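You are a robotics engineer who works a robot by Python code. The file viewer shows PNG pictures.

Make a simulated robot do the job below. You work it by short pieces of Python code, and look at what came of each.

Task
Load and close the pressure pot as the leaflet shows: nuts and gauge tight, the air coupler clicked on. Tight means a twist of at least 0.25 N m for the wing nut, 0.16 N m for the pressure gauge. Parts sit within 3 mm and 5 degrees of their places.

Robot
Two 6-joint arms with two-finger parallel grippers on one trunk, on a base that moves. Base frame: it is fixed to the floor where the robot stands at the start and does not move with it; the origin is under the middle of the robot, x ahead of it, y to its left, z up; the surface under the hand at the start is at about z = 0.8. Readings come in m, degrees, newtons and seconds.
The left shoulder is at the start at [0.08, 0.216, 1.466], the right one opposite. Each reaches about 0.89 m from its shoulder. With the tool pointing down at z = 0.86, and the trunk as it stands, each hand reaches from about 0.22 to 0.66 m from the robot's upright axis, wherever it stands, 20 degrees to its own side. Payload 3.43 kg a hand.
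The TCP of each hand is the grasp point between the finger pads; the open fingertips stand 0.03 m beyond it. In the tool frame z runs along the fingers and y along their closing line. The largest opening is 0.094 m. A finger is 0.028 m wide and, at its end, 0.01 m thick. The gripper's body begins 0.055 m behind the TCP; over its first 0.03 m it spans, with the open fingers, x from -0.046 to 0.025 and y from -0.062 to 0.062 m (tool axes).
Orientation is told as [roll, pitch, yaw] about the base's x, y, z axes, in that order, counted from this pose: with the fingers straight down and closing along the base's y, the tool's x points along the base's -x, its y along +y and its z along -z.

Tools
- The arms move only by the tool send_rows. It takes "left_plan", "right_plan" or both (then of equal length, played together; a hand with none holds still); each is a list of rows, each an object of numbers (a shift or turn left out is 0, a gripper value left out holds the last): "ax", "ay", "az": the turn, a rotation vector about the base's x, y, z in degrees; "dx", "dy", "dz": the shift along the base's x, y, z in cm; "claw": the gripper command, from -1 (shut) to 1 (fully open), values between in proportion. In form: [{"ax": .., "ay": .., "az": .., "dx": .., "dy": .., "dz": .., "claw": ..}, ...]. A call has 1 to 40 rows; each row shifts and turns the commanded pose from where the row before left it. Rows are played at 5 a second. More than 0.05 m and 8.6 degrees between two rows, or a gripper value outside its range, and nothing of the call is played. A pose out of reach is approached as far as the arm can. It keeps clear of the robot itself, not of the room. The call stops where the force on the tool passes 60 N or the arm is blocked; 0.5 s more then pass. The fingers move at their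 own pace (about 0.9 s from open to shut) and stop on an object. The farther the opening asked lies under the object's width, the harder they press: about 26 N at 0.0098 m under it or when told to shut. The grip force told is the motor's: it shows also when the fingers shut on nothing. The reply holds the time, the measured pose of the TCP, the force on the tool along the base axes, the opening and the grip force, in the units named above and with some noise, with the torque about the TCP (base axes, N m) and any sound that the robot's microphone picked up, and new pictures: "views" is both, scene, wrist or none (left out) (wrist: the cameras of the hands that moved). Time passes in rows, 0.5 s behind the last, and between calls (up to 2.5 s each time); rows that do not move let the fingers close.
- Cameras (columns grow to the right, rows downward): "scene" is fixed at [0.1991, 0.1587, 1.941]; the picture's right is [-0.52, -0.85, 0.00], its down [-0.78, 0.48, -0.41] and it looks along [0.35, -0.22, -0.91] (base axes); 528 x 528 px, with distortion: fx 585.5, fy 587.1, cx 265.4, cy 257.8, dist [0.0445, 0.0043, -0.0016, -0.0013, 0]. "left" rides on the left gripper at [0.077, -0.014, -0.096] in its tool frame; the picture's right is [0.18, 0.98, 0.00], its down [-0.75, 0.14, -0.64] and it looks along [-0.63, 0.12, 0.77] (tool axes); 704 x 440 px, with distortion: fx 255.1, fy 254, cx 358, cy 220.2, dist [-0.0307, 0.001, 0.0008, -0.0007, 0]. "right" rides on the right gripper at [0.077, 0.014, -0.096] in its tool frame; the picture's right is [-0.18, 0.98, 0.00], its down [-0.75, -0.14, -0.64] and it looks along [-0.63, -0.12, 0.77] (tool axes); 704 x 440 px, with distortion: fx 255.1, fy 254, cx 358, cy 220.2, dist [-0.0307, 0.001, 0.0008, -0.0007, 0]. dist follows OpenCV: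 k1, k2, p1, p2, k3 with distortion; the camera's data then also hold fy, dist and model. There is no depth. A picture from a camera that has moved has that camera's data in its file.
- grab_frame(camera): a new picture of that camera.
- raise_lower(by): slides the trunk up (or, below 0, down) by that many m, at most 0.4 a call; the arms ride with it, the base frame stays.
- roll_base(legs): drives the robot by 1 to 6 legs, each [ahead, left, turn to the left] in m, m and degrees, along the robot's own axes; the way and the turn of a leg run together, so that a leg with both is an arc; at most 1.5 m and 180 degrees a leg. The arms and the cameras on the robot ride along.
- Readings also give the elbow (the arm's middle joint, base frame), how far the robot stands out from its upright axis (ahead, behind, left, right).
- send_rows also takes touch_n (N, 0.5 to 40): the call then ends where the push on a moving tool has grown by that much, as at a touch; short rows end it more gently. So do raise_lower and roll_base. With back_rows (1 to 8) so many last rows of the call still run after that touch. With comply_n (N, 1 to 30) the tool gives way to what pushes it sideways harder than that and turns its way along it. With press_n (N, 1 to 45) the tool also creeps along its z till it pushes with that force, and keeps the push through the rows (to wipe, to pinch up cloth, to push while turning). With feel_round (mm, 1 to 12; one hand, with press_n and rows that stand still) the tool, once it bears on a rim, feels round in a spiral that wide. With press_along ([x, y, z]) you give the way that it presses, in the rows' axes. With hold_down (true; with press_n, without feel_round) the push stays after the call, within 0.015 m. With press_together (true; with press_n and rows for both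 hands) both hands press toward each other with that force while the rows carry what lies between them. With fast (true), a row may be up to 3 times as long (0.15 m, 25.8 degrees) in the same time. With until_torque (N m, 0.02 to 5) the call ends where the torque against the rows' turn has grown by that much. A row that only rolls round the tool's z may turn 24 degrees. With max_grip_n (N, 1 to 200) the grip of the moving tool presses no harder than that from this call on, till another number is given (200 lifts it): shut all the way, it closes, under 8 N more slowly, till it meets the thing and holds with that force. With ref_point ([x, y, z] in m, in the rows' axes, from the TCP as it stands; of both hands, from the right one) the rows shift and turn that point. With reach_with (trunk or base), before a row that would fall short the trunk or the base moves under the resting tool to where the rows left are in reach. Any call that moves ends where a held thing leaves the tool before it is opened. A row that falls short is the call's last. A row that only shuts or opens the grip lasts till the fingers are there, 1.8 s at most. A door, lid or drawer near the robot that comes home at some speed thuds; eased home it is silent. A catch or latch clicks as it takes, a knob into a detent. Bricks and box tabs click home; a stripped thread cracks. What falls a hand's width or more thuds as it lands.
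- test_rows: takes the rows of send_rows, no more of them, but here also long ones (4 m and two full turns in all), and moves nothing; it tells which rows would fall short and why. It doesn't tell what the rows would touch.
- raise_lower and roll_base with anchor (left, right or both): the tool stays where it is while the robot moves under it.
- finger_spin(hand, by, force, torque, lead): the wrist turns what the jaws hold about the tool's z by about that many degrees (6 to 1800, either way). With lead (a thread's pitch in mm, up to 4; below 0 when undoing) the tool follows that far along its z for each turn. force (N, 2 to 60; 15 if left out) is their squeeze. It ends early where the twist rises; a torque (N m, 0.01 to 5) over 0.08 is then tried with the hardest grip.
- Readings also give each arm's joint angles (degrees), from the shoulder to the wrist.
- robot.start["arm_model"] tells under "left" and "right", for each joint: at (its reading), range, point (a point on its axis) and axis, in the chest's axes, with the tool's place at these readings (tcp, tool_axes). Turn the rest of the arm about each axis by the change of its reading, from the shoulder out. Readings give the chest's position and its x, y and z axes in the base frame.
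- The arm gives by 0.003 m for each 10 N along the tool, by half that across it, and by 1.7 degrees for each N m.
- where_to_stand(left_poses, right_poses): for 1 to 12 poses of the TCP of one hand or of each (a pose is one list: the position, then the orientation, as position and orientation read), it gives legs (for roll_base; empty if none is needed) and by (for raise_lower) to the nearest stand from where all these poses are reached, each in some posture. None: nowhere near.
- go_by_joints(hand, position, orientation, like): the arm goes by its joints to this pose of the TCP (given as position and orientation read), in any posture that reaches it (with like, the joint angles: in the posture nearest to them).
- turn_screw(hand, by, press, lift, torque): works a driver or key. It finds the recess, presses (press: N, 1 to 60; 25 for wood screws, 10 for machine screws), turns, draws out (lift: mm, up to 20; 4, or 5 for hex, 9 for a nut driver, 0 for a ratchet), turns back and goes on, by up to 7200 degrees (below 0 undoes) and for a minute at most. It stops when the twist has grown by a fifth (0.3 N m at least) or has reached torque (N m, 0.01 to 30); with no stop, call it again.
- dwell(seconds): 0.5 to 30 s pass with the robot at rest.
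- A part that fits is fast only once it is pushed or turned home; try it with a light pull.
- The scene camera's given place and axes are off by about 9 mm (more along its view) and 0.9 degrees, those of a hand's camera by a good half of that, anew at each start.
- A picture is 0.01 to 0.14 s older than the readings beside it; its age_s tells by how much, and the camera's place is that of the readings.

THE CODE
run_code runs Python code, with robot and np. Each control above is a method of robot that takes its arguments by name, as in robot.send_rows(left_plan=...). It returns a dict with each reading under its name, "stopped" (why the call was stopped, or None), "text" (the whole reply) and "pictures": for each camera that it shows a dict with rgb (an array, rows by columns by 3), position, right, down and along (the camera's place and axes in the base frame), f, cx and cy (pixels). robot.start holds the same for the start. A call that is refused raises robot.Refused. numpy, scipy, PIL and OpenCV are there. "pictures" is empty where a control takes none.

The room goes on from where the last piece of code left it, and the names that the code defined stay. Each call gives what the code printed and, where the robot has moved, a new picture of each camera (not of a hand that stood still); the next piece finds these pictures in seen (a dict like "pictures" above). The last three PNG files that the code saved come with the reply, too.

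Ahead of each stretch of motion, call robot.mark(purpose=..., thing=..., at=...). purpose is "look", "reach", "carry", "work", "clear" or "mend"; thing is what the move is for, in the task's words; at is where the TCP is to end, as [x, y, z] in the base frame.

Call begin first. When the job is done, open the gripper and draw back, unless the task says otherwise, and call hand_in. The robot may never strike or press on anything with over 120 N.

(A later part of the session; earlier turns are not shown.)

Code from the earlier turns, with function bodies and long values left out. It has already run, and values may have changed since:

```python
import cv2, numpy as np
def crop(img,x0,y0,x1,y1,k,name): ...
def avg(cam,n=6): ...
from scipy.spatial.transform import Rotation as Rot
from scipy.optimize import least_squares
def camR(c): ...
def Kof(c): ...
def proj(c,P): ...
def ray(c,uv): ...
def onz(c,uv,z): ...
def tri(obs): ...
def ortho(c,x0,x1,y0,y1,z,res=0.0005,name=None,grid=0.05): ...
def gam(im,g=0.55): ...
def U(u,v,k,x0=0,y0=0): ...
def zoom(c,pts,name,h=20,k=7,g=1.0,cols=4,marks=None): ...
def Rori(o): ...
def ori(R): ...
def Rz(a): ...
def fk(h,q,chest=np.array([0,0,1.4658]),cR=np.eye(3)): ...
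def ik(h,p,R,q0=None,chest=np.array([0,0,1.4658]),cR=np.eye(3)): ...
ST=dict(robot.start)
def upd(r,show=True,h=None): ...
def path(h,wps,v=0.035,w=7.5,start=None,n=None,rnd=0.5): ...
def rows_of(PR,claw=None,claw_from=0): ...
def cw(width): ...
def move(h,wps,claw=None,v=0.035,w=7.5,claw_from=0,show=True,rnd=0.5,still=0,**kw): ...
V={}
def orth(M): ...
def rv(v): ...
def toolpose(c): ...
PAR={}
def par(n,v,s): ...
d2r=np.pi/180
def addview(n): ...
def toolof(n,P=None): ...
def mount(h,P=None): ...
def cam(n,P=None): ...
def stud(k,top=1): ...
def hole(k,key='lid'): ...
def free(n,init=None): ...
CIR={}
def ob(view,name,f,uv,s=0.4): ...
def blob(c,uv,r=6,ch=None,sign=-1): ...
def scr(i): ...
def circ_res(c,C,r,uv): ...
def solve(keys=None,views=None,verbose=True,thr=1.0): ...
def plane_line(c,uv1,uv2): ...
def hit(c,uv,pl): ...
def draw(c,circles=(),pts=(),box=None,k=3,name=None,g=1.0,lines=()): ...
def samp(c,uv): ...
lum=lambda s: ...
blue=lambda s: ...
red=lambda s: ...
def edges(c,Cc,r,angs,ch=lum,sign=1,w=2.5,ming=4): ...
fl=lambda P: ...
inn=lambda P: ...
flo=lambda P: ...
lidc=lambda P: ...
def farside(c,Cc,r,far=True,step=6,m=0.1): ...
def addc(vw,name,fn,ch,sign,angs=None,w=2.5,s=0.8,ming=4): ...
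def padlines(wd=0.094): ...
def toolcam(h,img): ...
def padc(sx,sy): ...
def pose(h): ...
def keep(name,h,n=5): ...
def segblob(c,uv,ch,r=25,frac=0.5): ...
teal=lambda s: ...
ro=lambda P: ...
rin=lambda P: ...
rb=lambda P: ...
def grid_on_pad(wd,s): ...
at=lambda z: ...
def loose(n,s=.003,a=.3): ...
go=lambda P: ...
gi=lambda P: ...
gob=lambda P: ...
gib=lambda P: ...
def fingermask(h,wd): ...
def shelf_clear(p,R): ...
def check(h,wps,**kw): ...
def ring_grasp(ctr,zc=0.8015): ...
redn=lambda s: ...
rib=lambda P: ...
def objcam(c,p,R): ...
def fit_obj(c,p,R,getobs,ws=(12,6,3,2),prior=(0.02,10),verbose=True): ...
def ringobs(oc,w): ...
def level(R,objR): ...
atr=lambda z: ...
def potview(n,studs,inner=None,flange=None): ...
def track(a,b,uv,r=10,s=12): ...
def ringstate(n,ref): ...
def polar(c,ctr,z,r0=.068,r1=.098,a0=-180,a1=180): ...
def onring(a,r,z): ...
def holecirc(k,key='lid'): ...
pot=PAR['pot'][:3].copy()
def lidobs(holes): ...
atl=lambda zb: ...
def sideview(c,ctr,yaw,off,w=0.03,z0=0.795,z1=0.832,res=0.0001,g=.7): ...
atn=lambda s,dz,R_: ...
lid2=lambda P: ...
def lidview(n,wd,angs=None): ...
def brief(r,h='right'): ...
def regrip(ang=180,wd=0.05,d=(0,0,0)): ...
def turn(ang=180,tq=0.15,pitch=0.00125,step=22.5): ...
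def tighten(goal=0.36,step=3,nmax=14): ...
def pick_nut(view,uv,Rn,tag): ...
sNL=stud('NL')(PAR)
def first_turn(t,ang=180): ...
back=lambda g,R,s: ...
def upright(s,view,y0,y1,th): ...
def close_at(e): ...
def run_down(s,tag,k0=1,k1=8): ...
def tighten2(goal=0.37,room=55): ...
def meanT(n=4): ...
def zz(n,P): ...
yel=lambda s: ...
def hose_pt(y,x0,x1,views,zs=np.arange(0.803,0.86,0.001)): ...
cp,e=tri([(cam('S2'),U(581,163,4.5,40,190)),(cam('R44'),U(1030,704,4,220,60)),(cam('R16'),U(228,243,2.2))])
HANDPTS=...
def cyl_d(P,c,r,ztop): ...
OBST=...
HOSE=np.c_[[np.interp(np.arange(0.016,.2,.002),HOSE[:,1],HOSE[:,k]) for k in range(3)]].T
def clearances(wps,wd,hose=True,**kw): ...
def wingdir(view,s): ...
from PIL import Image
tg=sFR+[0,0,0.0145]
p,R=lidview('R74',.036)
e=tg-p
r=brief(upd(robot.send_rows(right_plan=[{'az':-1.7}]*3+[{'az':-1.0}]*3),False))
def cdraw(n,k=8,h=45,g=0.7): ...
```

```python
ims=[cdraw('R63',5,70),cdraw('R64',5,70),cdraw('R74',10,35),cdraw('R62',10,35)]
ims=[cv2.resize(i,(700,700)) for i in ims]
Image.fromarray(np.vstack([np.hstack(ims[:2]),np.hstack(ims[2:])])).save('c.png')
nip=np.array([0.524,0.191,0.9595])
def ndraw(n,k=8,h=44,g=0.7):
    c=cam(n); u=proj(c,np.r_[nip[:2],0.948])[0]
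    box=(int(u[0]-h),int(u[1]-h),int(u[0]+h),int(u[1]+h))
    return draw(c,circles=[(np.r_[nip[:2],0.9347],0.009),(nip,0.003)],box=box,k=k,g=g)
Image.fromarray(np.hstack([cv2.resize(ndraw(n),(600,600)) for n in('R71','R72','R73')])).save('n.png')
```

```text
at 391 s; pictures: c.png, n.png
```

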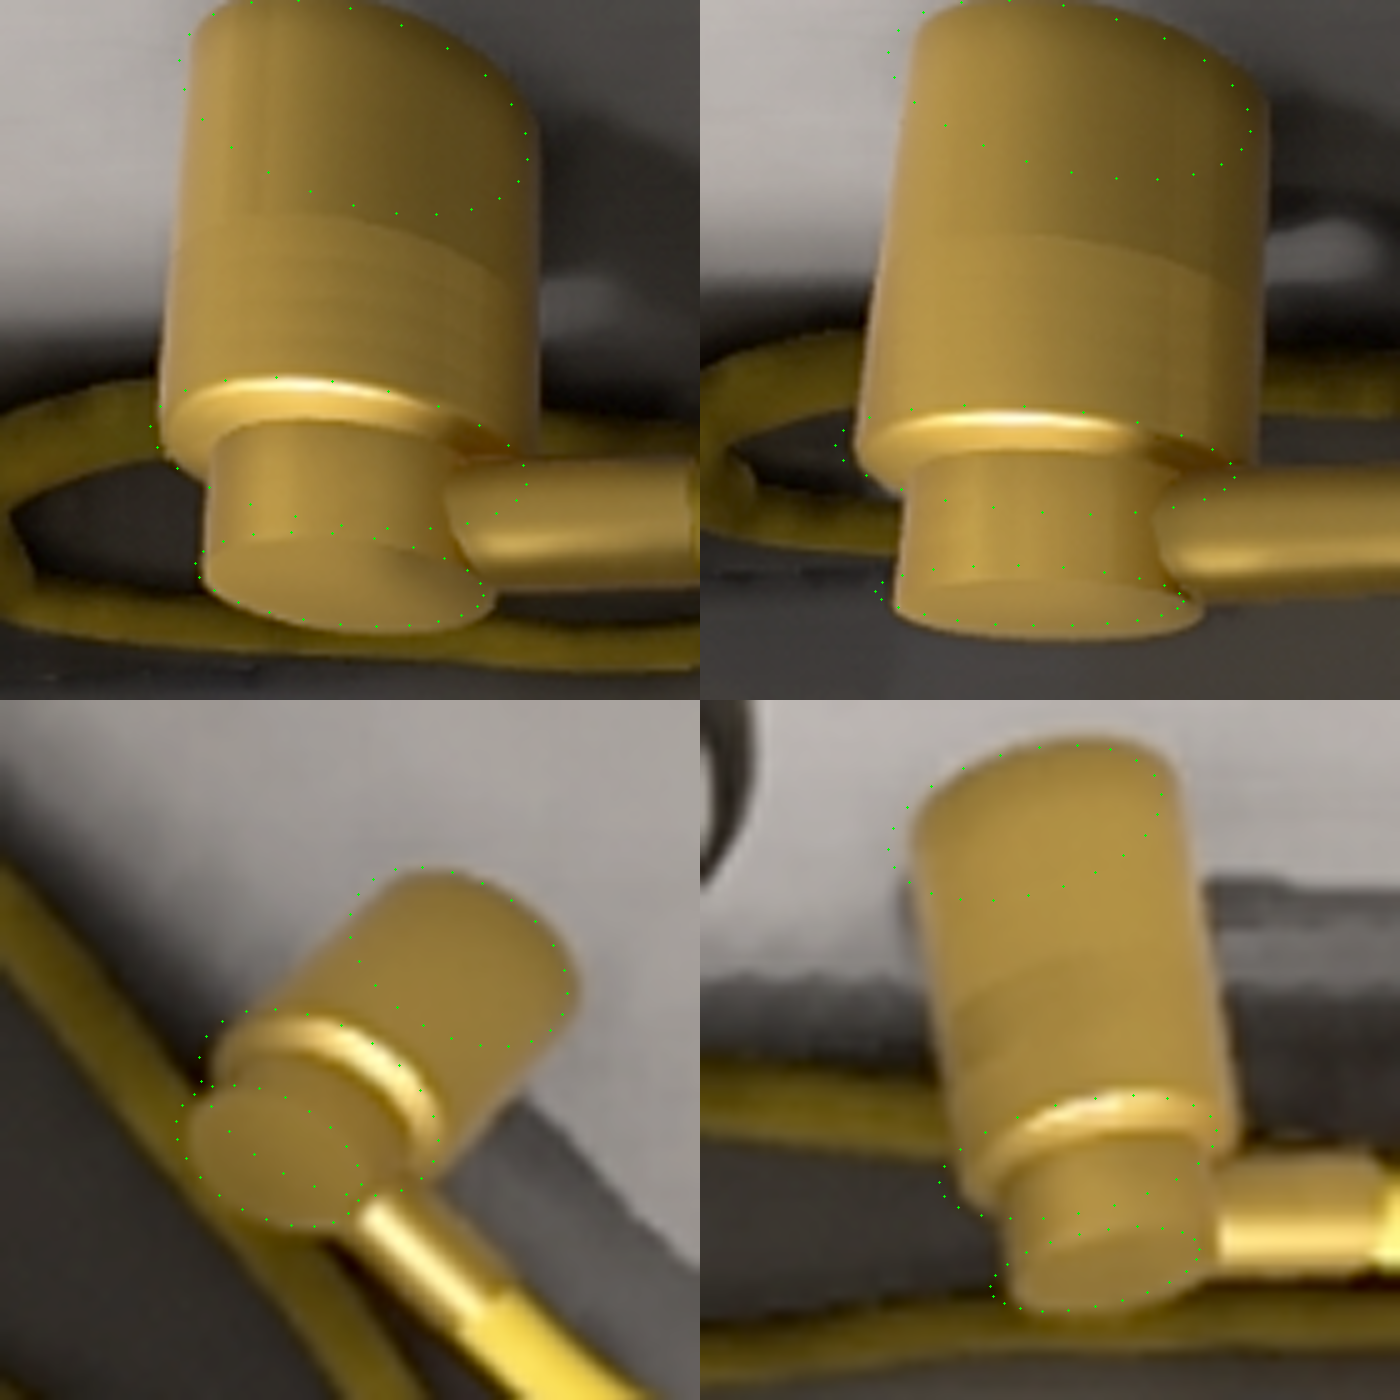

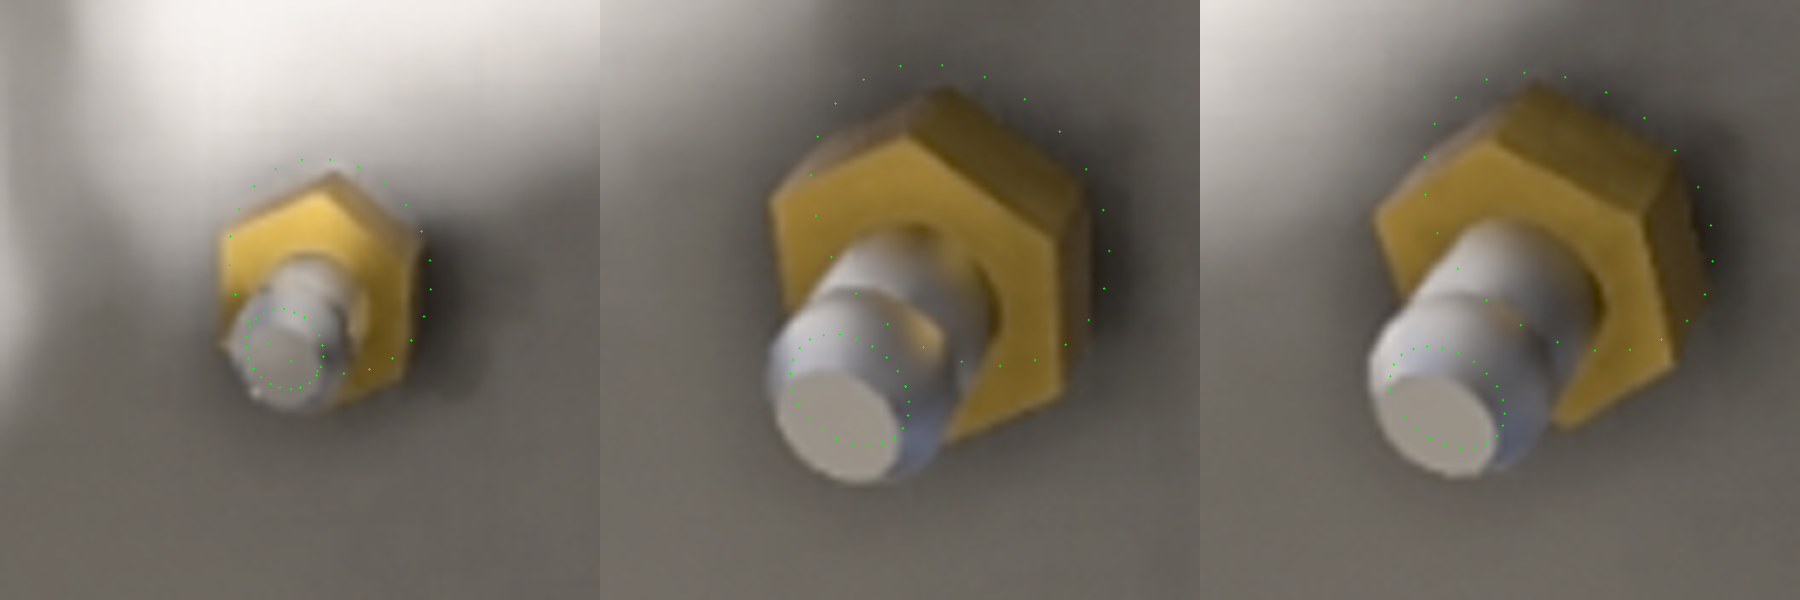

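```python
p,R=lidview('R75',.0166)
port=np.array([0.5137,0.082,0.9505])
yel=lambda v:(v[...,0]-v[...,2])/(v[...,0]+20.)*200
def fitcirc(views,C0,r0,ch,sign,angs_of,fixr=False,ming=4,w=4):
    x=np.r_[C0,r0]
    for ww in (w,2.5,1.5):
        E={n:edges(cam(n),x[:3],x[3],angs_of(n,x),ch,sign,ww,ming) for n in views}
        f=lambda y:np.concatenate([circ_res(cam(n),y[:3],y[3],E[n]) for n in views if len(E[n])]+[[(y[3]-r0)/(1e-5 if fixr else 2e-3)],[(y[2]-C0[2])/2e-3]])
        s=least_squares(f,x,x_scale=1e-3,loss='cauchy',f_scale=0.7); x=s.x
    print({n:len(E[n]) for n in views},np.median(abs(s.fun)).round(2),x.round(4)); return x
vs=[]
for n in V:
    if n[0] not in 'R' or list(V).index(n)<list(V).index('R36'): continue
    c=cam(n); un=proj(c,nip)[0]; up=proj(c,port)[0]
    ok=lambda u,P:20<u[0]<684 and 15<u[1]<265 and (P-c['position'])@c['along']>0.02 and np.linalg.norm(P-c['position'])<0.22
    if (n,'lid') in CIR: print(n,'nip',un.round() if ok(un,nip) else '','port',up.round() if ok(up,port) else '')
```

```text
R36 nip [467. 201.] port [261. 221.]
R41 nip  port [419. 226.]
R42 nip  port [420. 243.]
R43 nip  port [427. 259.]
R44 nip  port [239.  99.]
Ra0 nip  port [239.  99.]
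Ra1 nip  port [238. 101.]
Ra2 nip  port [239. 102.]
Ra3 nip  port [237. 101.]
Ra4 nip  port [237. 101.]
Ra5 nip  port [236. 103.]
Ra6 nip  port [237. 102.]
Ra7 nip  port [450. 249.]
R50 nip [351.  44.] port 
R51 nip [344.  45.] port 
Rb1 nip  port 
Rb2 nip  port 
Rb3 nip  port 
Rb4 nip  port 
Rb5 nip  port 
Rb6 nip  port 
Rb7 nip  port 
Rb_end nip  port 
R56 nip  port [266. 195.]
R57 nip  port [265. 221.]
R57u nip [ 65. 166.] port [268.  74.]
Rc1 nip [ 59. 167.] port [265.  75.]
Rc2 nip [ 59. 166.] port [266.  75.]
Rc3 nip [ 58. 168.] port [265.  77.]
Rc_end nip [589. 248.] port 
Rc4 nip [ 57. 170.] port [264.  78.]
Rc5 nip [ 57. 168.] port [265.  77.]
Rc6 nip [ 56. 170.] port [264.  78.]
Rc7 nip [ 53. 172.] port [263.  78.]
R66 nip [482.  95.] port 
R67 nip [495. 146.] port 
R67u nip  port [603. 195.]
Rd1 nip  port [605. 196.]
Rd2 nip  port [605. 196.]
Rd3 nip  port [607. 195.]
Rd4 nip  port [608. 198.]
Rd5 nip  port [606. 195.]
Rd6 nip  port [609. 200.]
Rd7 nip  port [610. 200.]
Rd_end nip [231. 110.] port [100. 210.]
R70 nip [302. 103.] port 
R72 nip [240. 108.] port 
R74 nip  port [493. 175.]
R75 nip  port [491. 153.]
at 391 s; pictures: none, as the robot has not moved
```

```python
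pv=['R36','R41','R44','R56','R57u','R67u','R74','R75']
xp=fitcirc(pv,port,0.012,yel,-1,lambda n,x:farside(cam(n),x[:3],x[3],step=6))
xh=fitcirc(pv,xp[:3],0.0052,lum,1,lambda n,x:np.arange(0,360,8),w=3)
nv=['R36','R50','R51','R66','R67','Rd_end','R70','R72','R73']
xn=fitcirc(nv,np.r_[nip[:2],0.961],0.003,lum,0,lambda n,x:np.arange(0,360,10),w=2,ming=2)
def odraw(n,P,circles,h=40,g=0.7):
    c=cam(n); u=proj(c,P)[0]; u=np.clip(u,h,[703-h,439-h])
    return cv2.resize(draw(c,circles=circles,box=(int(u[0]-h),int(u[1]-h),int(u[0]+h),int(u[1]+h)),k=5,g=g),(400,400))
a=[odraw(n,xp[:3],[(xp[:3],xp[3]),(xh[:3],xh[3])]) for n in pv]
b=[odraw(n,xn[:3]-[0,0,.008],[(xn[:3],xn[3]),(np.r_[xn[:2],.9407],.0087)]) for n in nv[:8]]
Image.fromarray(np.vstack([np.hstack(a[:4]),np.hstack(a[4:]),np.hstack(b[:4]),np.hstack(b[4:])])).save('n.png')
```

```text
{'R36': 17, 'R41': 8, 'R44': 18, 'R56': 29, 'R57u': 28, 'R67u': 28, 'R74': 26, 'R75': 20} 0.32 [0.5138 0.0818 0.9499 0.0115]
{'R36': 28, 'R41': 0, 'R44': 45, 'R56': 45, 'R57u': 45, 'R67u': 45, 'R74': 45, 'R75': 26} 0.2 [0.5137 0.0818 0.9506 0.0053]
{'R36': 36, 'R50': 36, 'R51': 20, 'R66': 32, 'R67': 17, 'Rd_end': 36, 'R70': 32, 'R72': 33, 'R73': 35} 0.27 [0.5239 0.1917 0.9616 0.003 ]
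at 391 s; pictures: n.png
```

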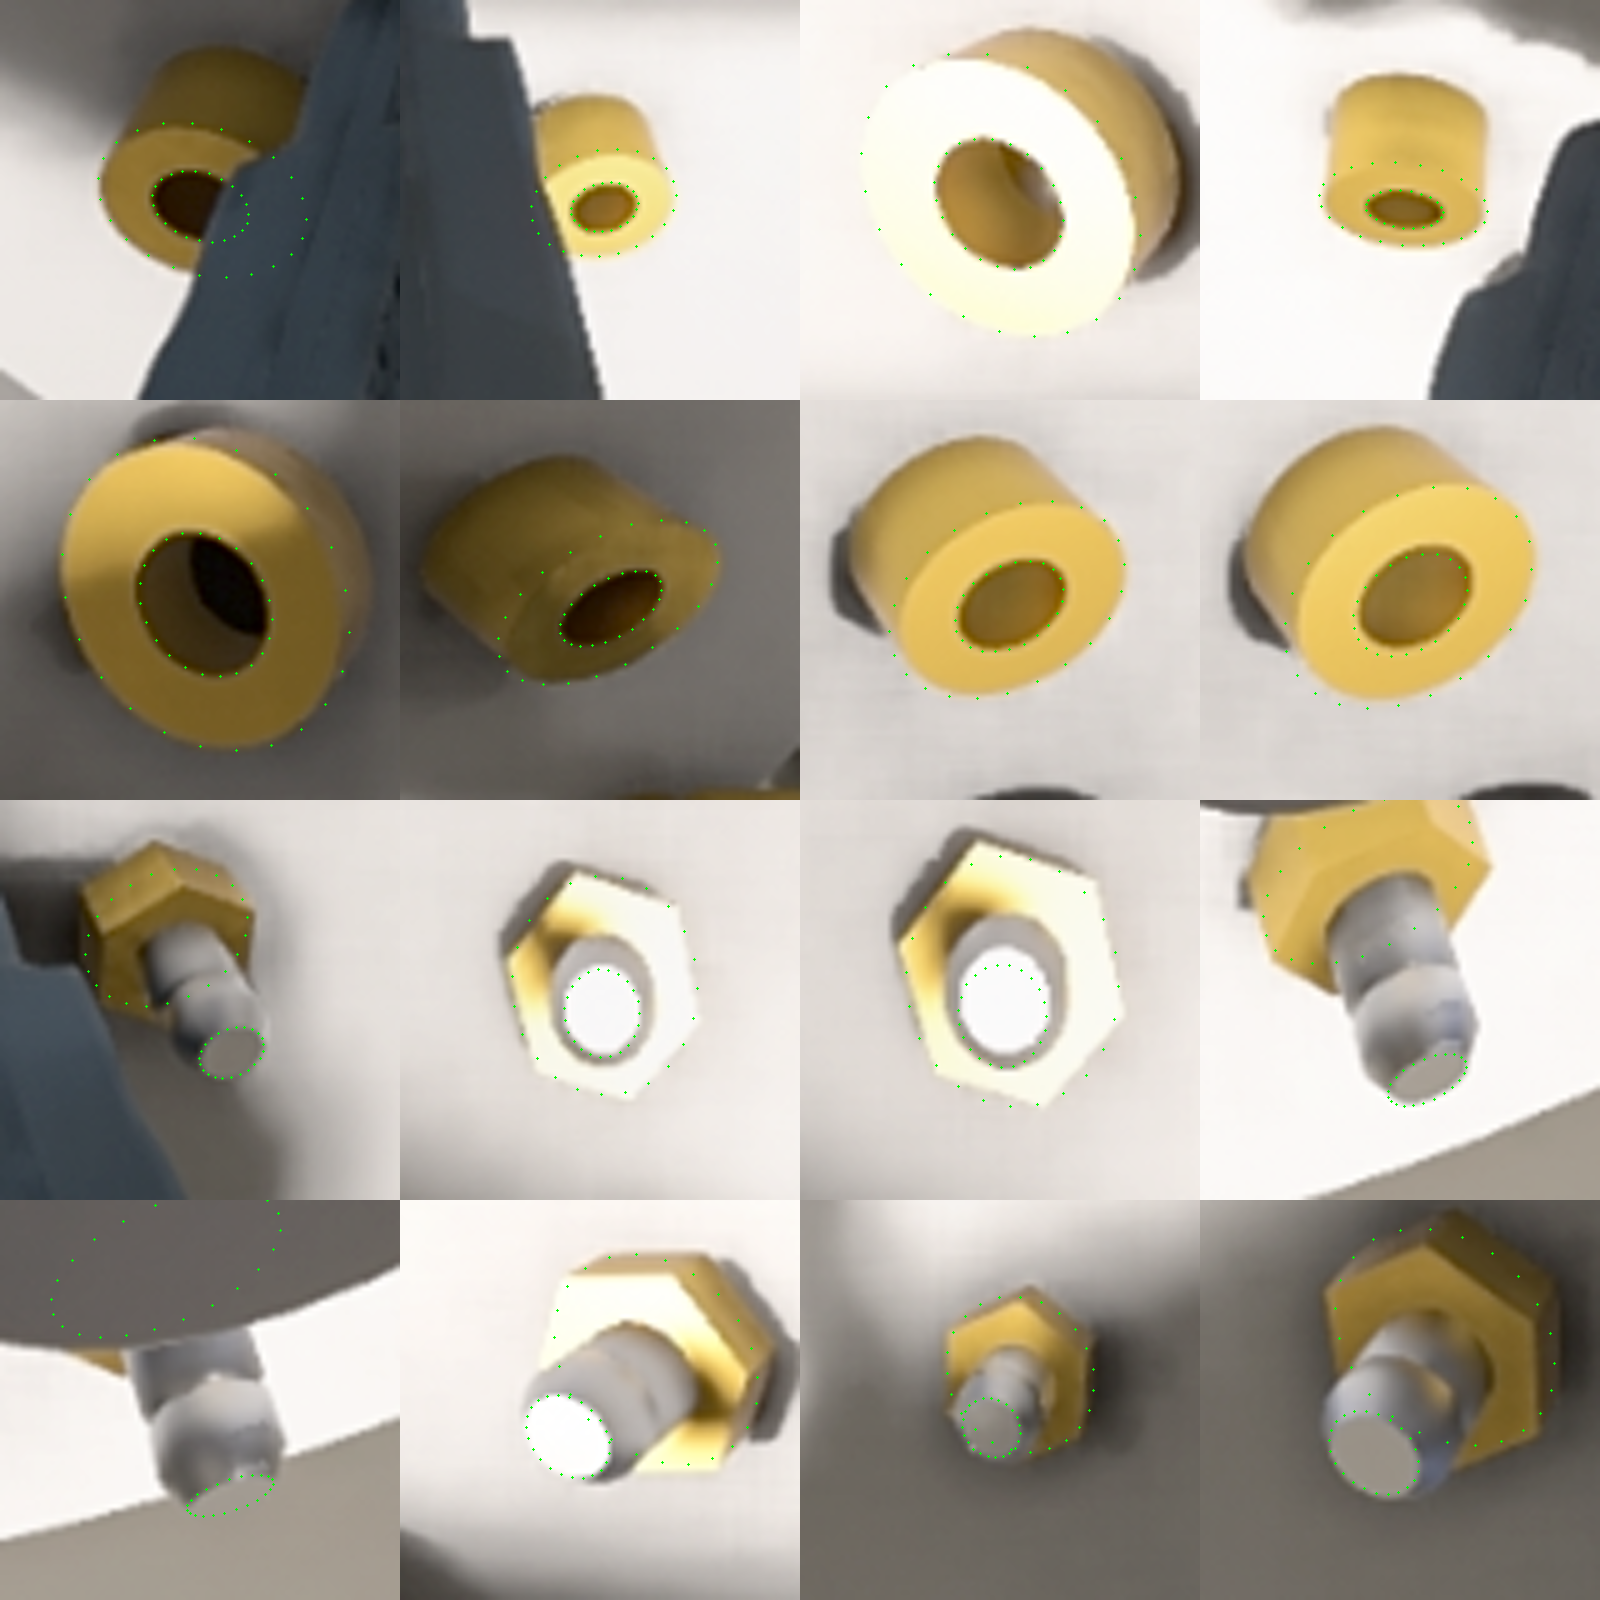

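```python
nip=np.array([0.5239,0.1916,0.9616]); port=np.array([0.5137,0.0818,0.9505]); cp=np.array([0.780,0.0163,0.842])
print(HANDPTS)
im=V['S25']['rgb']; crop(im,100,180,300,380,5,'a.png')
keep('L19','left'); Image.fromarray(gam(V['L19']['rgb'],.7)).resize((1408,880),Image.LANCZOS).save('b.png')
```

```text
[[ 0.098  0.03  -0.105]
 [ 0.098 -0.004 -0.105]
 [ 0.086  0.03  -0.086]
 [ 0.086 -0.004 -0.086]
 [ 0.082  0.03  -0.122]
 [ 0.082 -0.004 -0.122]
 [ 0.025  0.056 -0.055]
 [ 0.025 -0.056 -0.055]
 [ 0.025  0.056 -0.1  ]
 [ 0.025 -0.056 -0.1  ]
 [-0.025  0.056 -0.055]
 [-0.025 -0.056 -0.055]
 [-0.046  0.    -0.055]]
at 391 s; pictures: a.png, b.png
```

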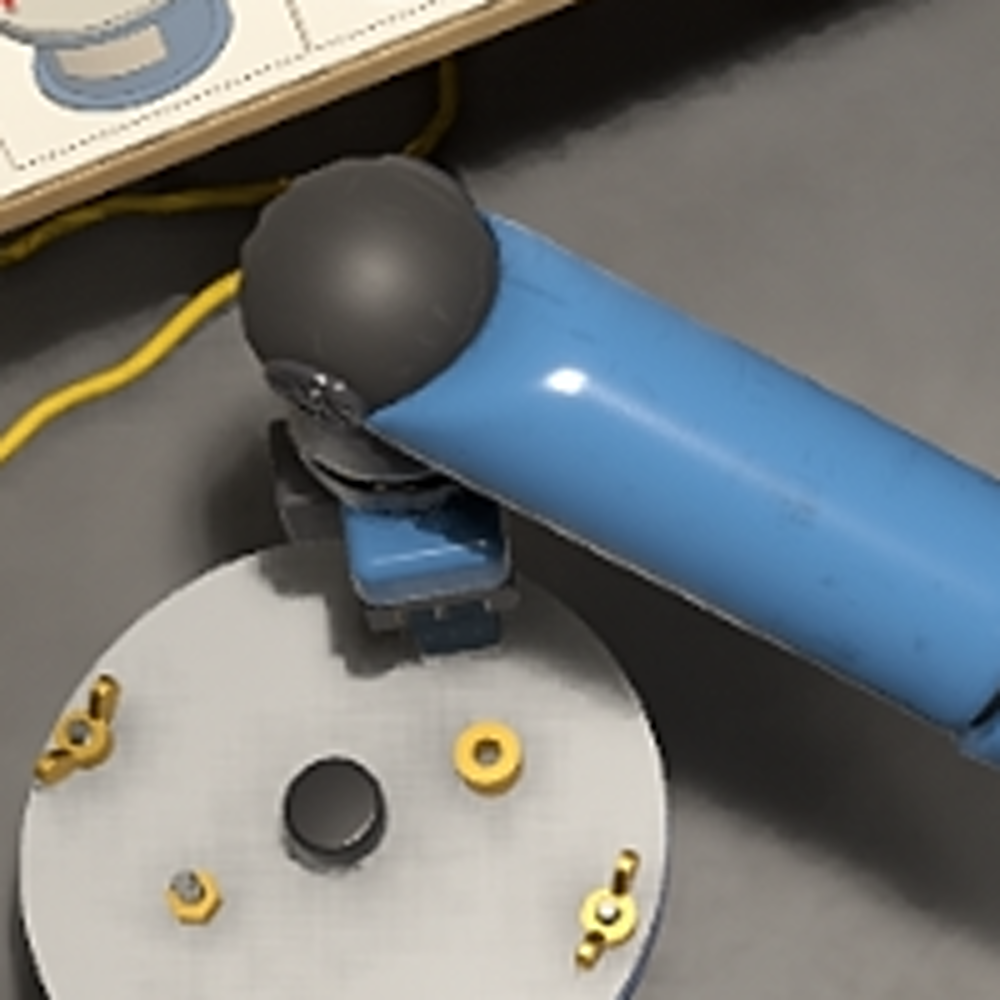

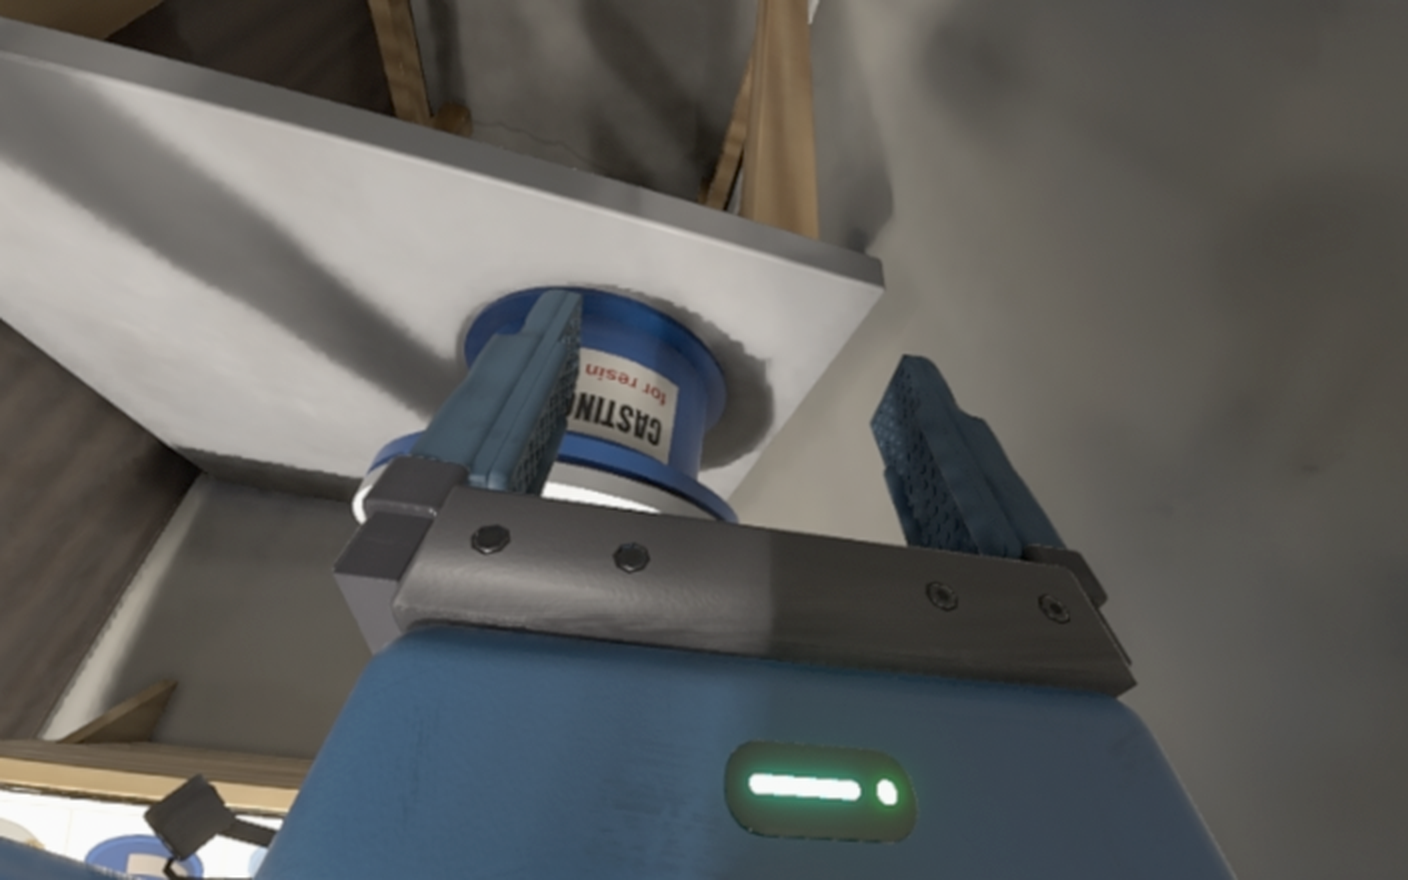

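```python
def boxpts(x,y,z,s=0.008):
    g=[np.linspace(a,b,max(2,int(np.ceil((b-a)/s))+1)) for a,b in(x,y,z)]
    P=np.array(np.meshgrid(*g)).reshape(3,-1).T
    m=np.zeros(len(P),bool)
    for k,(a,b) in enumerate((x,y,z)): m|=np.isclose(P[:,k],a)|np.isclose(P[:,k],b)
    return P[m]
HD=np.r_[HANDPTS,boxpts((-.026,.026),(-.058,.058),(-.12,-.055)),boxpts((-.046,-.026),(-.02,.02),(-.09,-.055)),boxpts((.064,.092),(-.004,.032),(-.122,-.088))]
def fingers(wd): return np.array([[x,s*(wd/2+t),z] for s in(-1,1) for x in(-.014,-.007,0,.007,.014) for z in np.arange(-.055,.031,.005) for t in (0,.005,.01 if z>.008 else .017)])
def shelf_d(W):
    dx=(0.691+0.098*W[:,1]-W[:,0])*0.995; dz=1.086-W[:,2]
    return np.where((dx>0)|(dz>0),np.hypot(np.maximum(dx,0),np.maximum(dz,0)),np.maximum(dx,dz))
OBST['coupler']=(cp,0.012,0.842); OBST['port']=(port,0.012,0.951); OBST['nipple']=(nip,0.005,0.962)
def clear2(wps,wd,chestz=None,start=None,held=None,hose=True,n=40,skip=(),rnd=0.5,v=0.035):
    ch=np.array(ST['chest position']); ch[2]=chestz or ch[2]
    q=np.array(ST['right_joint angles']); out={}; Q=[]; err=0
    B=np.r_[HD,fingers(wd)] if held is None else np.r_[HD,fingers(wd),held]
    def put(k,v,i):
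        if k not in skip and v<out.get(k,(9,))[0]: out[k]=(round(float(v),4),i)
    for i,(p,R) in enumerate(zip(*path('right',wps,n=n,start=start,rnd=rnd,v=v))):
        q,e=ik('right',p,R,q,ch); err=max(err,e); Q.append(q); J=fk('right',q,ch)[2]
        arm=np.r_[np.linspace(J[5],J[4],12),np.linspace(J[4],J[3],4),[p-R[:,2]*s for s in(.17,.135)]]
        P=p+B@R.T
        put('shelf',min(shelf_d(arm).min()-.041,shelf_d(P).min()),i)
        for k,o in OBST.items(): put(k,cyl_d(P,*o),i); put('arm-'+k,cyl_d(arm,*o)-.045,i)
        if hose: put('hose',np.linalg.norm(P[:,None]-HOSE[None,::2],axis=2).min()-.004,i)
        put('table',P[:,2].min()-.8,i); put('armtable',arm[:,2].min()-.85,i); put('cabinet',min(P[:,1].min(),arm[:,1].min()-.045)+.35,i)
        put('wall',(0.269-0.094*(P[:,0]-0.932)-P[:,1]).min(),i)
    print({k:v for k,v in out.items() if v[0]<0.04},'ikerr',round(err,2),'q end',q.round(0),'max dq',abs(np.diff(Q,axis=0)).max(0).round(0))
def cgrasp(yaw,th,z0=0.8215,s=0.018):
    R=Rori([0,-th,yaw]); return np.r_[cp[:2],z0]-R[:,2]*s,R
pg,Rg=cgrasp(72,32); print(pg)
A=(np.array([0.63,0.0,1.0]),Rori([0,-25,45]))
p0,R0=pose('right')
clear2([(p0+[0,0,0.036],R0),A],0.05)
st=(A[0]-[0,0,0.09],A[1])
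clear2([st],0.05,start=A)
pre=pg-Rg[:,2]*0.012+Rz(72)@[-0.028,0,0]
for B_ in [(np.array([0.70,0.0,0.885]),Rori([0,-38,35])),(np.array([0.71,-0.005,0.88]),Rori([0,-36,40]))]:
    clear2([B_,(pre,Rg),(pg,Rg)],0.05,chestz=1.337,start=st)
```

```text
[0.7771 0.0072 0.8368]
{'shelf': (0.0222, 40), 'lid': (0.0026, 0), 'FR': (0.0033, 0), 'knob': (0.0366, 0), 'port': (0.0183, 0)} ikerr 0.0 q end [-23.  11.   0. 105.   9. -93. -19.] max dq [0. 0. 0. 1. 0. 1. 0.]
{'shelf': (0.0222, 0), 'lid': (0.0211, 29), 'FR': (0.0103, 40), 'gauge': (0.0288, 40)} ikerr 0.0 q end [-23.   8.   0.  92.   9. -77. -22.] max dq [0. 0. 0. 0. 0. 0. 0.]
{'shelf': (0.0135, 24), 'lid': (0.0211, 0), 'FR': (0.0086, 2), 'gauge': (0.0092, 7), 'coupler': (0.0095, 27), 'hose': (0.0177, 40), 'table': (0.0039, 40)} ikerr 0.0 q end [-13.  38.   0.  48.  29. -70. -65.] max dq [1. 1. 0. 2. 1. 2. 2.]
{'shelf': (0.0119, 23), 'lid': (0.0211, 0), 'FR': (0.0091, 2), 'gauge': (0.0077, 7), 'coupler': (0.0102, 26), 'hose': (0.0177, 40), 'table': (0.0039, 40)} ikerr 0.0 q end [-13.  38.   0.  48.  29. -70. -65.] max dq [1. 1. 0. 2. 1. 2. 2.]
at 391 s; pictures: none, as the robot has not moved
```

```python
from scipy.optimize import minimize
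def fastclear(PR,wd,chestz,held=None,keys=('lid','FR','gauge','coupler'),sub=3):
    B=np.r_[HANDPTS,HD[13::sub],fingers(wd)] if held is None else np.r_[HANDPTS,HD[13::sub],fingers(wd),held]
    sh=np.array(ST['chest position'])+[0.0797,-0.2156,0]; sh[2]=chestz; D=[]
    for p,R in zip(*PR):
        w=p-R[:,2]*.205; d=sh-w; L=np.linalg.norm(d); hz=np.linalg.norm(d[:2])
        sl=np.arctan2(d[2],hz)-np.arccos(np.clip((.3197**2+L*L-.3643**2)/(2*.3197*L),-1,1))-6.6*d2r
        u=np.r_[d[:2]/hz*np.cos(sl),np.sin(sl)]
        arm=np.r_[w+np.linspace(0,.2,9)[:,None]*u,[p-R[:,2]*s for s in(.17,.135)]]
        P=p+B@R.T
        D.append([min(shelf_d(arm).min()-.041,shelf_d(P).min())]+[cyl_d(P,*OBST[k]) for k in keys])
    return np.array(D)
def build(x):
    A=(np.array([x[0],x[1],1.005]),Rori([0,-x[2]*500,x[3]*500])); st=(A[0]-[0,0,0.095],A[1])
    B_=(x[4:7],Rori([0,-x[7]*500,x[8]*500])); C_=(x[9:12],Rori([0,-x[12]*500,72]))
    return A,st,B_,C_
def cost(x):
    A,st,B_,C_=build(x)
    D1=fastclear(path('right',[st],n=5,start=A),.05,1.38)
    D2=fastclear(path('right',[B_,C_],n=14,start=st),.05,1.332)
    D=np.r_[D1,D2]
    L=np.linalg.norm(A[0]-p0)+np.linalg.norm(B_[0]-st[0])+np.linalg.norm(C_[0]-B_[0])
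    return (np.maximum(0.022-D,0)**2).sum()*1e4+L*2+((C_[0]-pre)**2).sum()*4e3
x0=np.r_[.63,0,.05,.09,.70,0,.885,.076,.07,pre,.064]
s=minimize(cost,x0,method='L-BFGS-B',options=dict(maxiter=25,eps=3e-4)); print(s.fun,cost(x0))
A,st,B_,C_=build(s.x)
for w_ in (A,B_,C_): print(w_[0],ori(w_[1]))
clear2([(p0+[0,0,0.036],R0),A],0.05); clear2([st],0.05,start=A); clear2([B_,C_],0.05,chestz=1.332,start=st); clear2([(pg,Rg)],0.05,chestz=1.332,start=C_)
check('right',[(p0+[0,0,0.036],R0),A])
```

```text
1.8816515187388227 18.130018184970645
[ 0.6256 -0.0232  1.005 ] [ -0.     -33.222   42.4504]
[ 0.7296 -0.0051  0.9345] [ -0.     -68.5391  27.2276]
[ 0.7662 -0.0267  0.858 ] [  0.     -36.4557  72.    ]
{'shelf': (0.0316, 40), 'lid': (0.0026, 0), 'FR': (0.0033, 0), 'knob': (0.0366, 0), 'port': (0.0183, 0)} ikerr 0.0 q end [-20.   5.   0. 111.  12. -85. -20.] max dq [1. 1. 0. 1. 0. 1. 0.]
{'shelf': (0.0316, 0), 'lid': (0.0366, 40), 'FR': (0.0286, 40), 'gauge': (0.0254, 40)} ikerr 0.0 q end [-20.   2.   0.  97.  13. -69. -24.] max dq [0. 0. 0. 0. 0. 0. 0.]
{'shelf': (0.0212, 36), 'lid': (0.0366, 0), 'FR': (0.0286, 1), 'gauge': (0.0167, 40), 'coupler': (0.0176, 39), 'hose': (0.0261, 40), 'table': (0.0255, 40)} ikerr 0.0 q end [ -9.  32.   0.  61.  33. -77. -66.] max dq [1. 2. 0. 3. 3. 4. 4.]
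{'shelf': (0.0221, 0), 'gauge': (0.0167, 0), 'coupler': (0.0129, 18), 'hose': (0.0177, 40), 'table': (0.0039, 40)} ikerr 0.0 q end [-13.  37.   0.  49.  29. -71. -65.] max dq [0. 0. 0. 0. 0. 0. 0.]
shelf clearance 0.0712 | every row is in reach
at 391 s; pictures: scene
```

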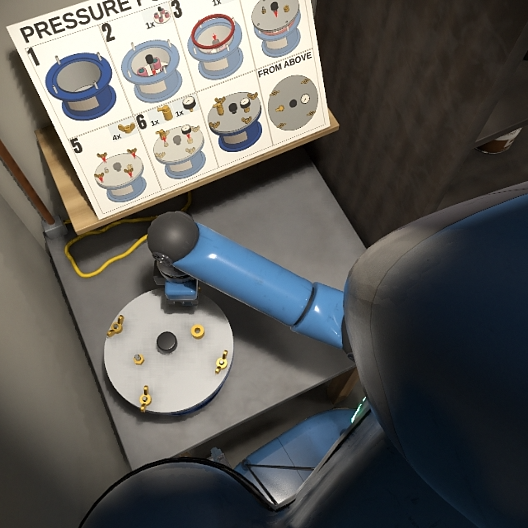

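```python
def ang(Ra,Rb): return np.degrees(Rot.from_matrix(Ra@Rb.T).magnitude())
def cost2(x):
    A,st,B_,C_=build(x)
    D=np.r_[fastclear(path('right',[st],n=5,start=A),.046,1.38),fastclear(path('right',[B_,C_],n=14,start=st),.046,1.332)]
    L=np.linalg.norm(A[0]-p0)+np.linalg.norm(B_[0]-st[0])+np.linalg.norm(C_[0]-B_[0])
    return (np.maximum(0.018-D,0)**2).sum()*1e4+L*2+((C_[0]-pre)**2).sum()*3e3+0.02*(ang(R0,A[1])+ang(A[1],B_[1])+ang(B_[1],C_[1])+ang(C_[1],Rg))
x0=np.r_[.6256,-.0232,.076,.09,.715,-.02,.893,.086,.1,.7662,-.0267,.856,.07]
s=minimize(cost2,x0,method='L-BFGS-B',options=dict(maxiter=25,eps=3e-4)); print(s.fun,cost2(x0))
A,st,B_,C_=build(s.x)
for w_ in (A,B_,C_): print(w_[0],ori(w_[1]))
clear2([(p0+[0,0,0.036],R0),A],0.046); clear2([st],0.046,start=A); clear2([B_,C_],0.046,chestz=1.332,start=st); clear2([(pg,Rg)],0.046,chestz=1.332,start=C_)
check('right',[(p0+[0,0,0.036],R0),A])
```

```text
1.9421422652382352 4.100174619629602
[ 0.6382 -0.0018  1.005 ] [  0.     -41.6488  55.936 ]
[ 0.7555 -0.0259  0.8725] [ -0.     -43.082   59.7845]
[ 0.7662 -0.0268  0.8518] [ -0.    -31.029  72.   ]
{'shelf': (0.0176, 40), 'lid': (0.0026, 0), 'FR': (0.0013, 0), 'knob': (0.0385, 0), 'port': (0.0199, 0)} ikerr 0.0 q end [-17.   6.   0. 106.  25. -79. -37.] max dq [1. 1. 0. 1. 1. 1. 1.]
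{'shelf': (0.0176, 0), 'lid': (0.0285, 32), 'FR': (0.0216, 40), 'gauge': (0.0298, 40)} ikerr 0.0 q end [-17.   4.   0.  91.  28. -64. -45.] max dq [0. 0. 0. 0. 0. 0. 0.]
{'shelf': (0.0171, 19), 'lid': (0.0285, 0), 'FR': (0.0216, 0), 'gauge': (0.0167, 38), 'coupler': (0.0168, 34), 'hose': (0.0248, 38), 'table': (0.0189, 40)} ikerr 0.0 q end [-10.  33.   0.  60.  28. -78. -64.] max dq [0. 1. 0. 1. 0. 1. 1.]
{'shelf': (0.0175, 0), 'gauge': (0.0168, 0), 'coupler': (0.0109, 20), 'hose': (0.0158, 40), 'table': (0.0039, 40)} ikerr 0.0 q end [-13.  37.   0.  49.  29. -71. -65.] max dq [0. 0. 0. 0. 0. 0. 0.]
shelf clearance 0.0541 | every row is in reach
at 391 s; pictures: scene
```

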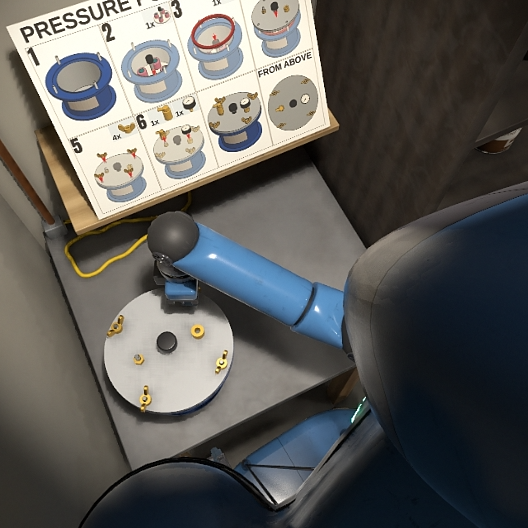

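```python
robot.mark(purpose='reach',thing='air coupler',at=list(map(float,pg)))
A=(A[0]+[-0.004,-0.004,0],A[1])
rows=[{'claw':cw(0.046),'az':1.7}]+rows_of(path('right',[(p0+[0,0,0.036],R0),A],v=0.03,rnd=0.3))
brief(upd(robot.send_rows(right_plan=rows),False))
r=brief(upd(robot.raise_lower(by=-0.095),False)); print(r['stopped'],r['chest position'],r['left_position'],r['left_ft_force'])
clear2([B_,C_],0.046); check('right',[B_,C_,(pg,Rg)])
```

```text
t 393.5 p [0.636, -0.0038, 1.0064] o [-0.8, -41.7, 56.5] F [0.2, 0.4, 0.0]  T [0.01, 0.0, 0.01] w 0.0455 0.2 []
t 395.2 p [0.6341, -0.0051, 0.91] o [-0.8, -41.7, 56.5] F [-0.4, -0.3, -0.4]  T [-0.01, -0.02, -0.01] w 0.0455 0.0 []
None [0.1153, -0.0079, 1.3333] [0.3091, 0.2076, 0.8587] [0.2, -0.4, -0.2]
{'shelf': (0.0173, 20), 'lid': (0.0283, 0), 'FR': (0.0211, 0), 'gauge': (0.0167, 38), 'coupler': (0.0168, 34), 'hose': (0.0248, 38), 'table': (0.0189, 40)} ikerr 0.0 q end [-10.  33.   0.  60.  28. -78. -64.] max dq [0. 1. 0. 1. 0. 1. 1.]
shelf clearance 0.0175 | every row is in reach
at 395 s; pictures: scene, right, left
```

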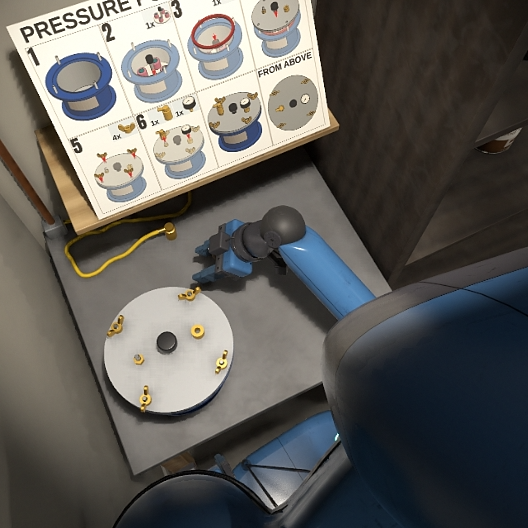

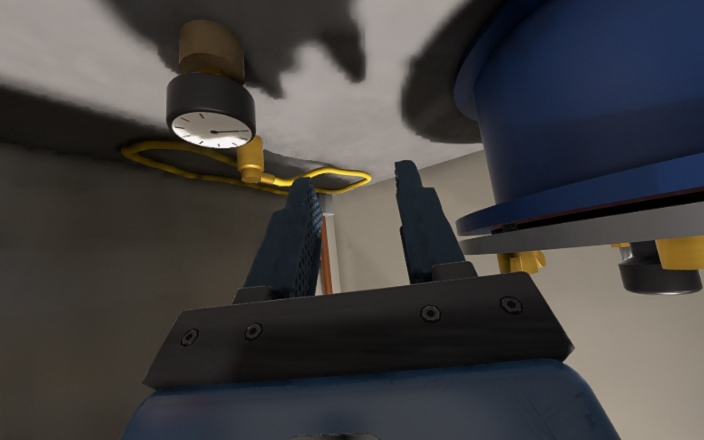

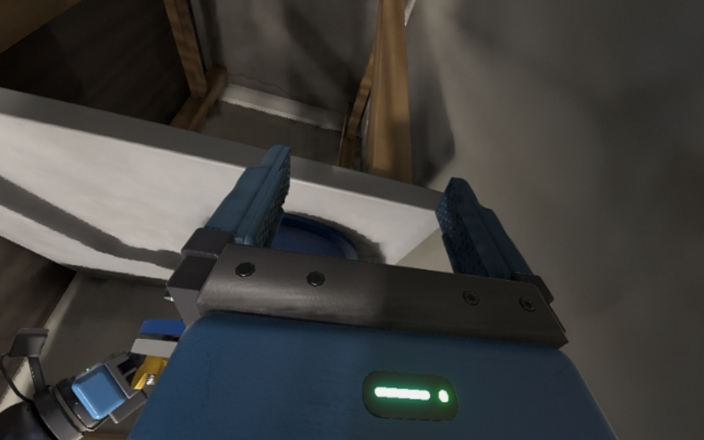

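```python
keep('R76','right'); keep('S26','scene'); keep('L20','left'); c=cam('R76')
gg=PAR['gauge']; print(gg)
draw(c,circles=[(np.r_[pot[:2],0.920],0.112),(np.r_[pot[:2],0.9347],0.112)],box=(440,130,704,310),k=5,name='a.png',g=0.5)
draw(c,circles=[(np.r_[gg[:2],0.8543],0.022),(np.r_[gg[:2],0.835],0.022),(np.r_[gg[:2],0.8],0.016)],box=(140,5,300,200),k=5,name='b.png',g=0.5)
crop(V['S26']['rgb'],190,80,280,160,10,'c.png')
```

```text
[ 0.6868 -0.0499  0.8543]
at 395 s; pictures: a.png, b.png, c.png
```

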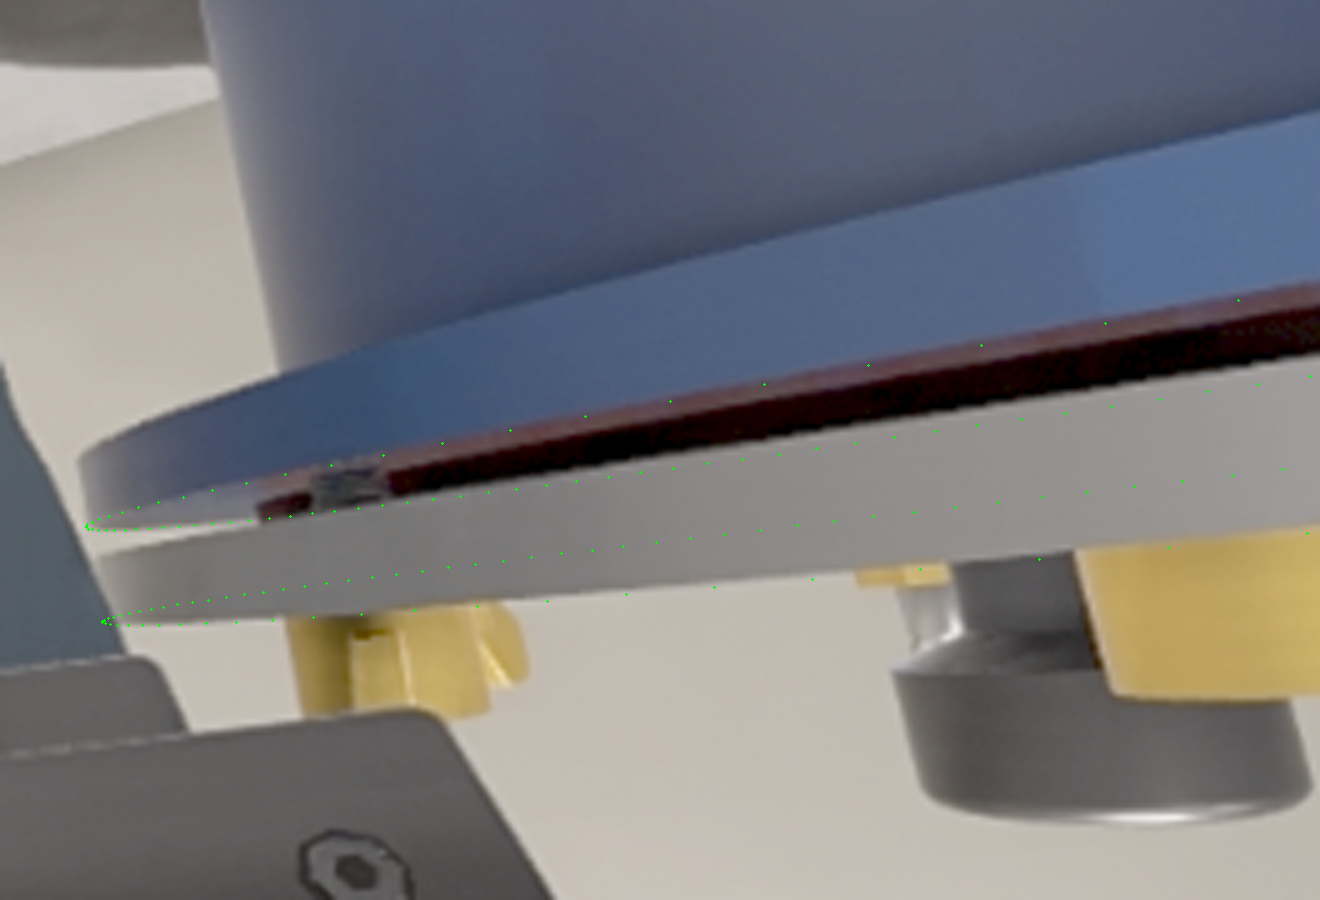

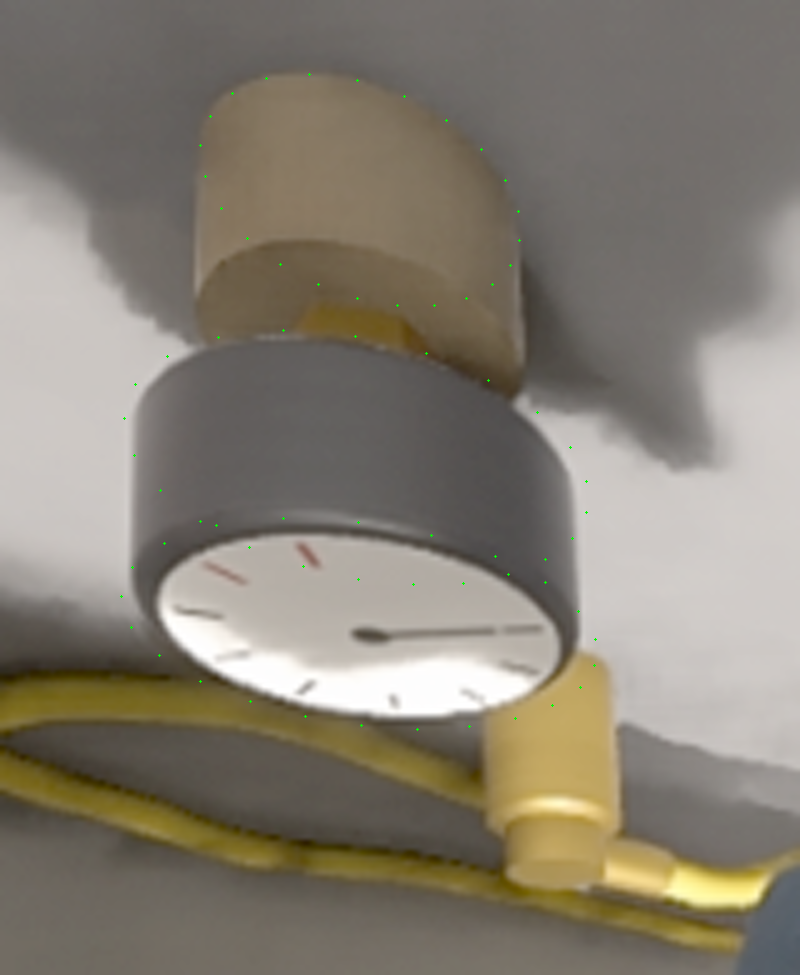

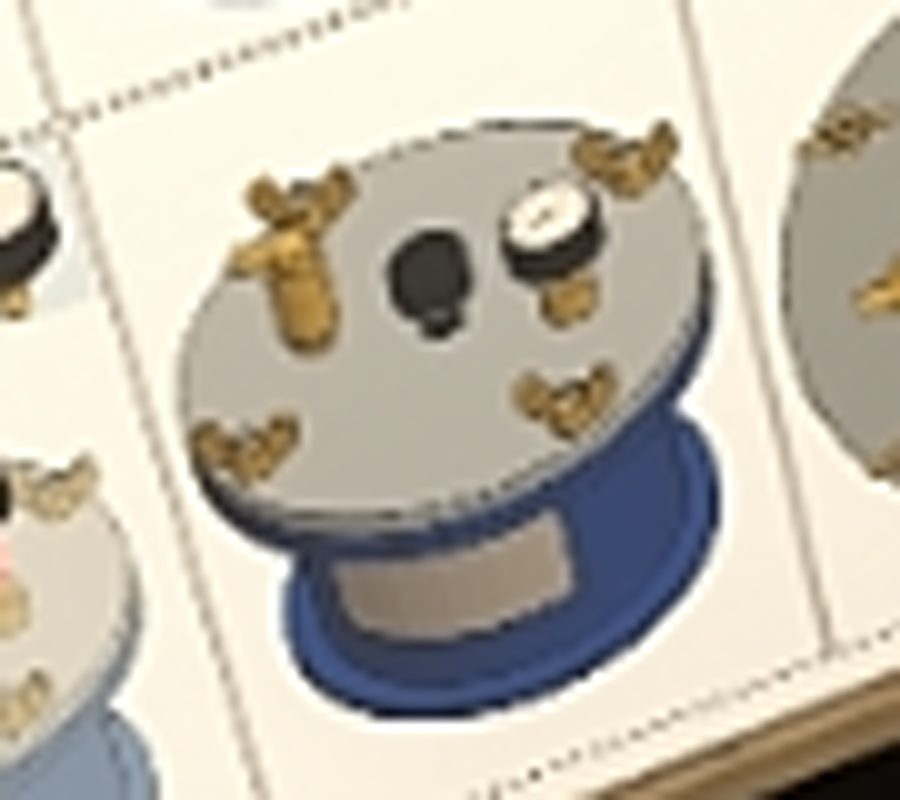

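```python
r=move('right',[B_,C_],v=0.022,show=False); brief(r)
keep('R77','right'); 
Image.fromarray(cdraw('R77',8,55)).save('a.png')
print(pose('right')[0]-C_[0], r['chest position'])
```

```text
t 397.7 p [0.7669, -0.027, 0.8508] o [0.2, -31.2, 72.1] F [-0.6, -0.5, 0.5]  T [0.01, 0.01, 0.02] w 0.0455 0.0 []
[ 0.0004 -0.0002 -0.0008] [0.1154, -0.0078, 1.3333]
at 398 s; pictures: scene, right, a.png
```

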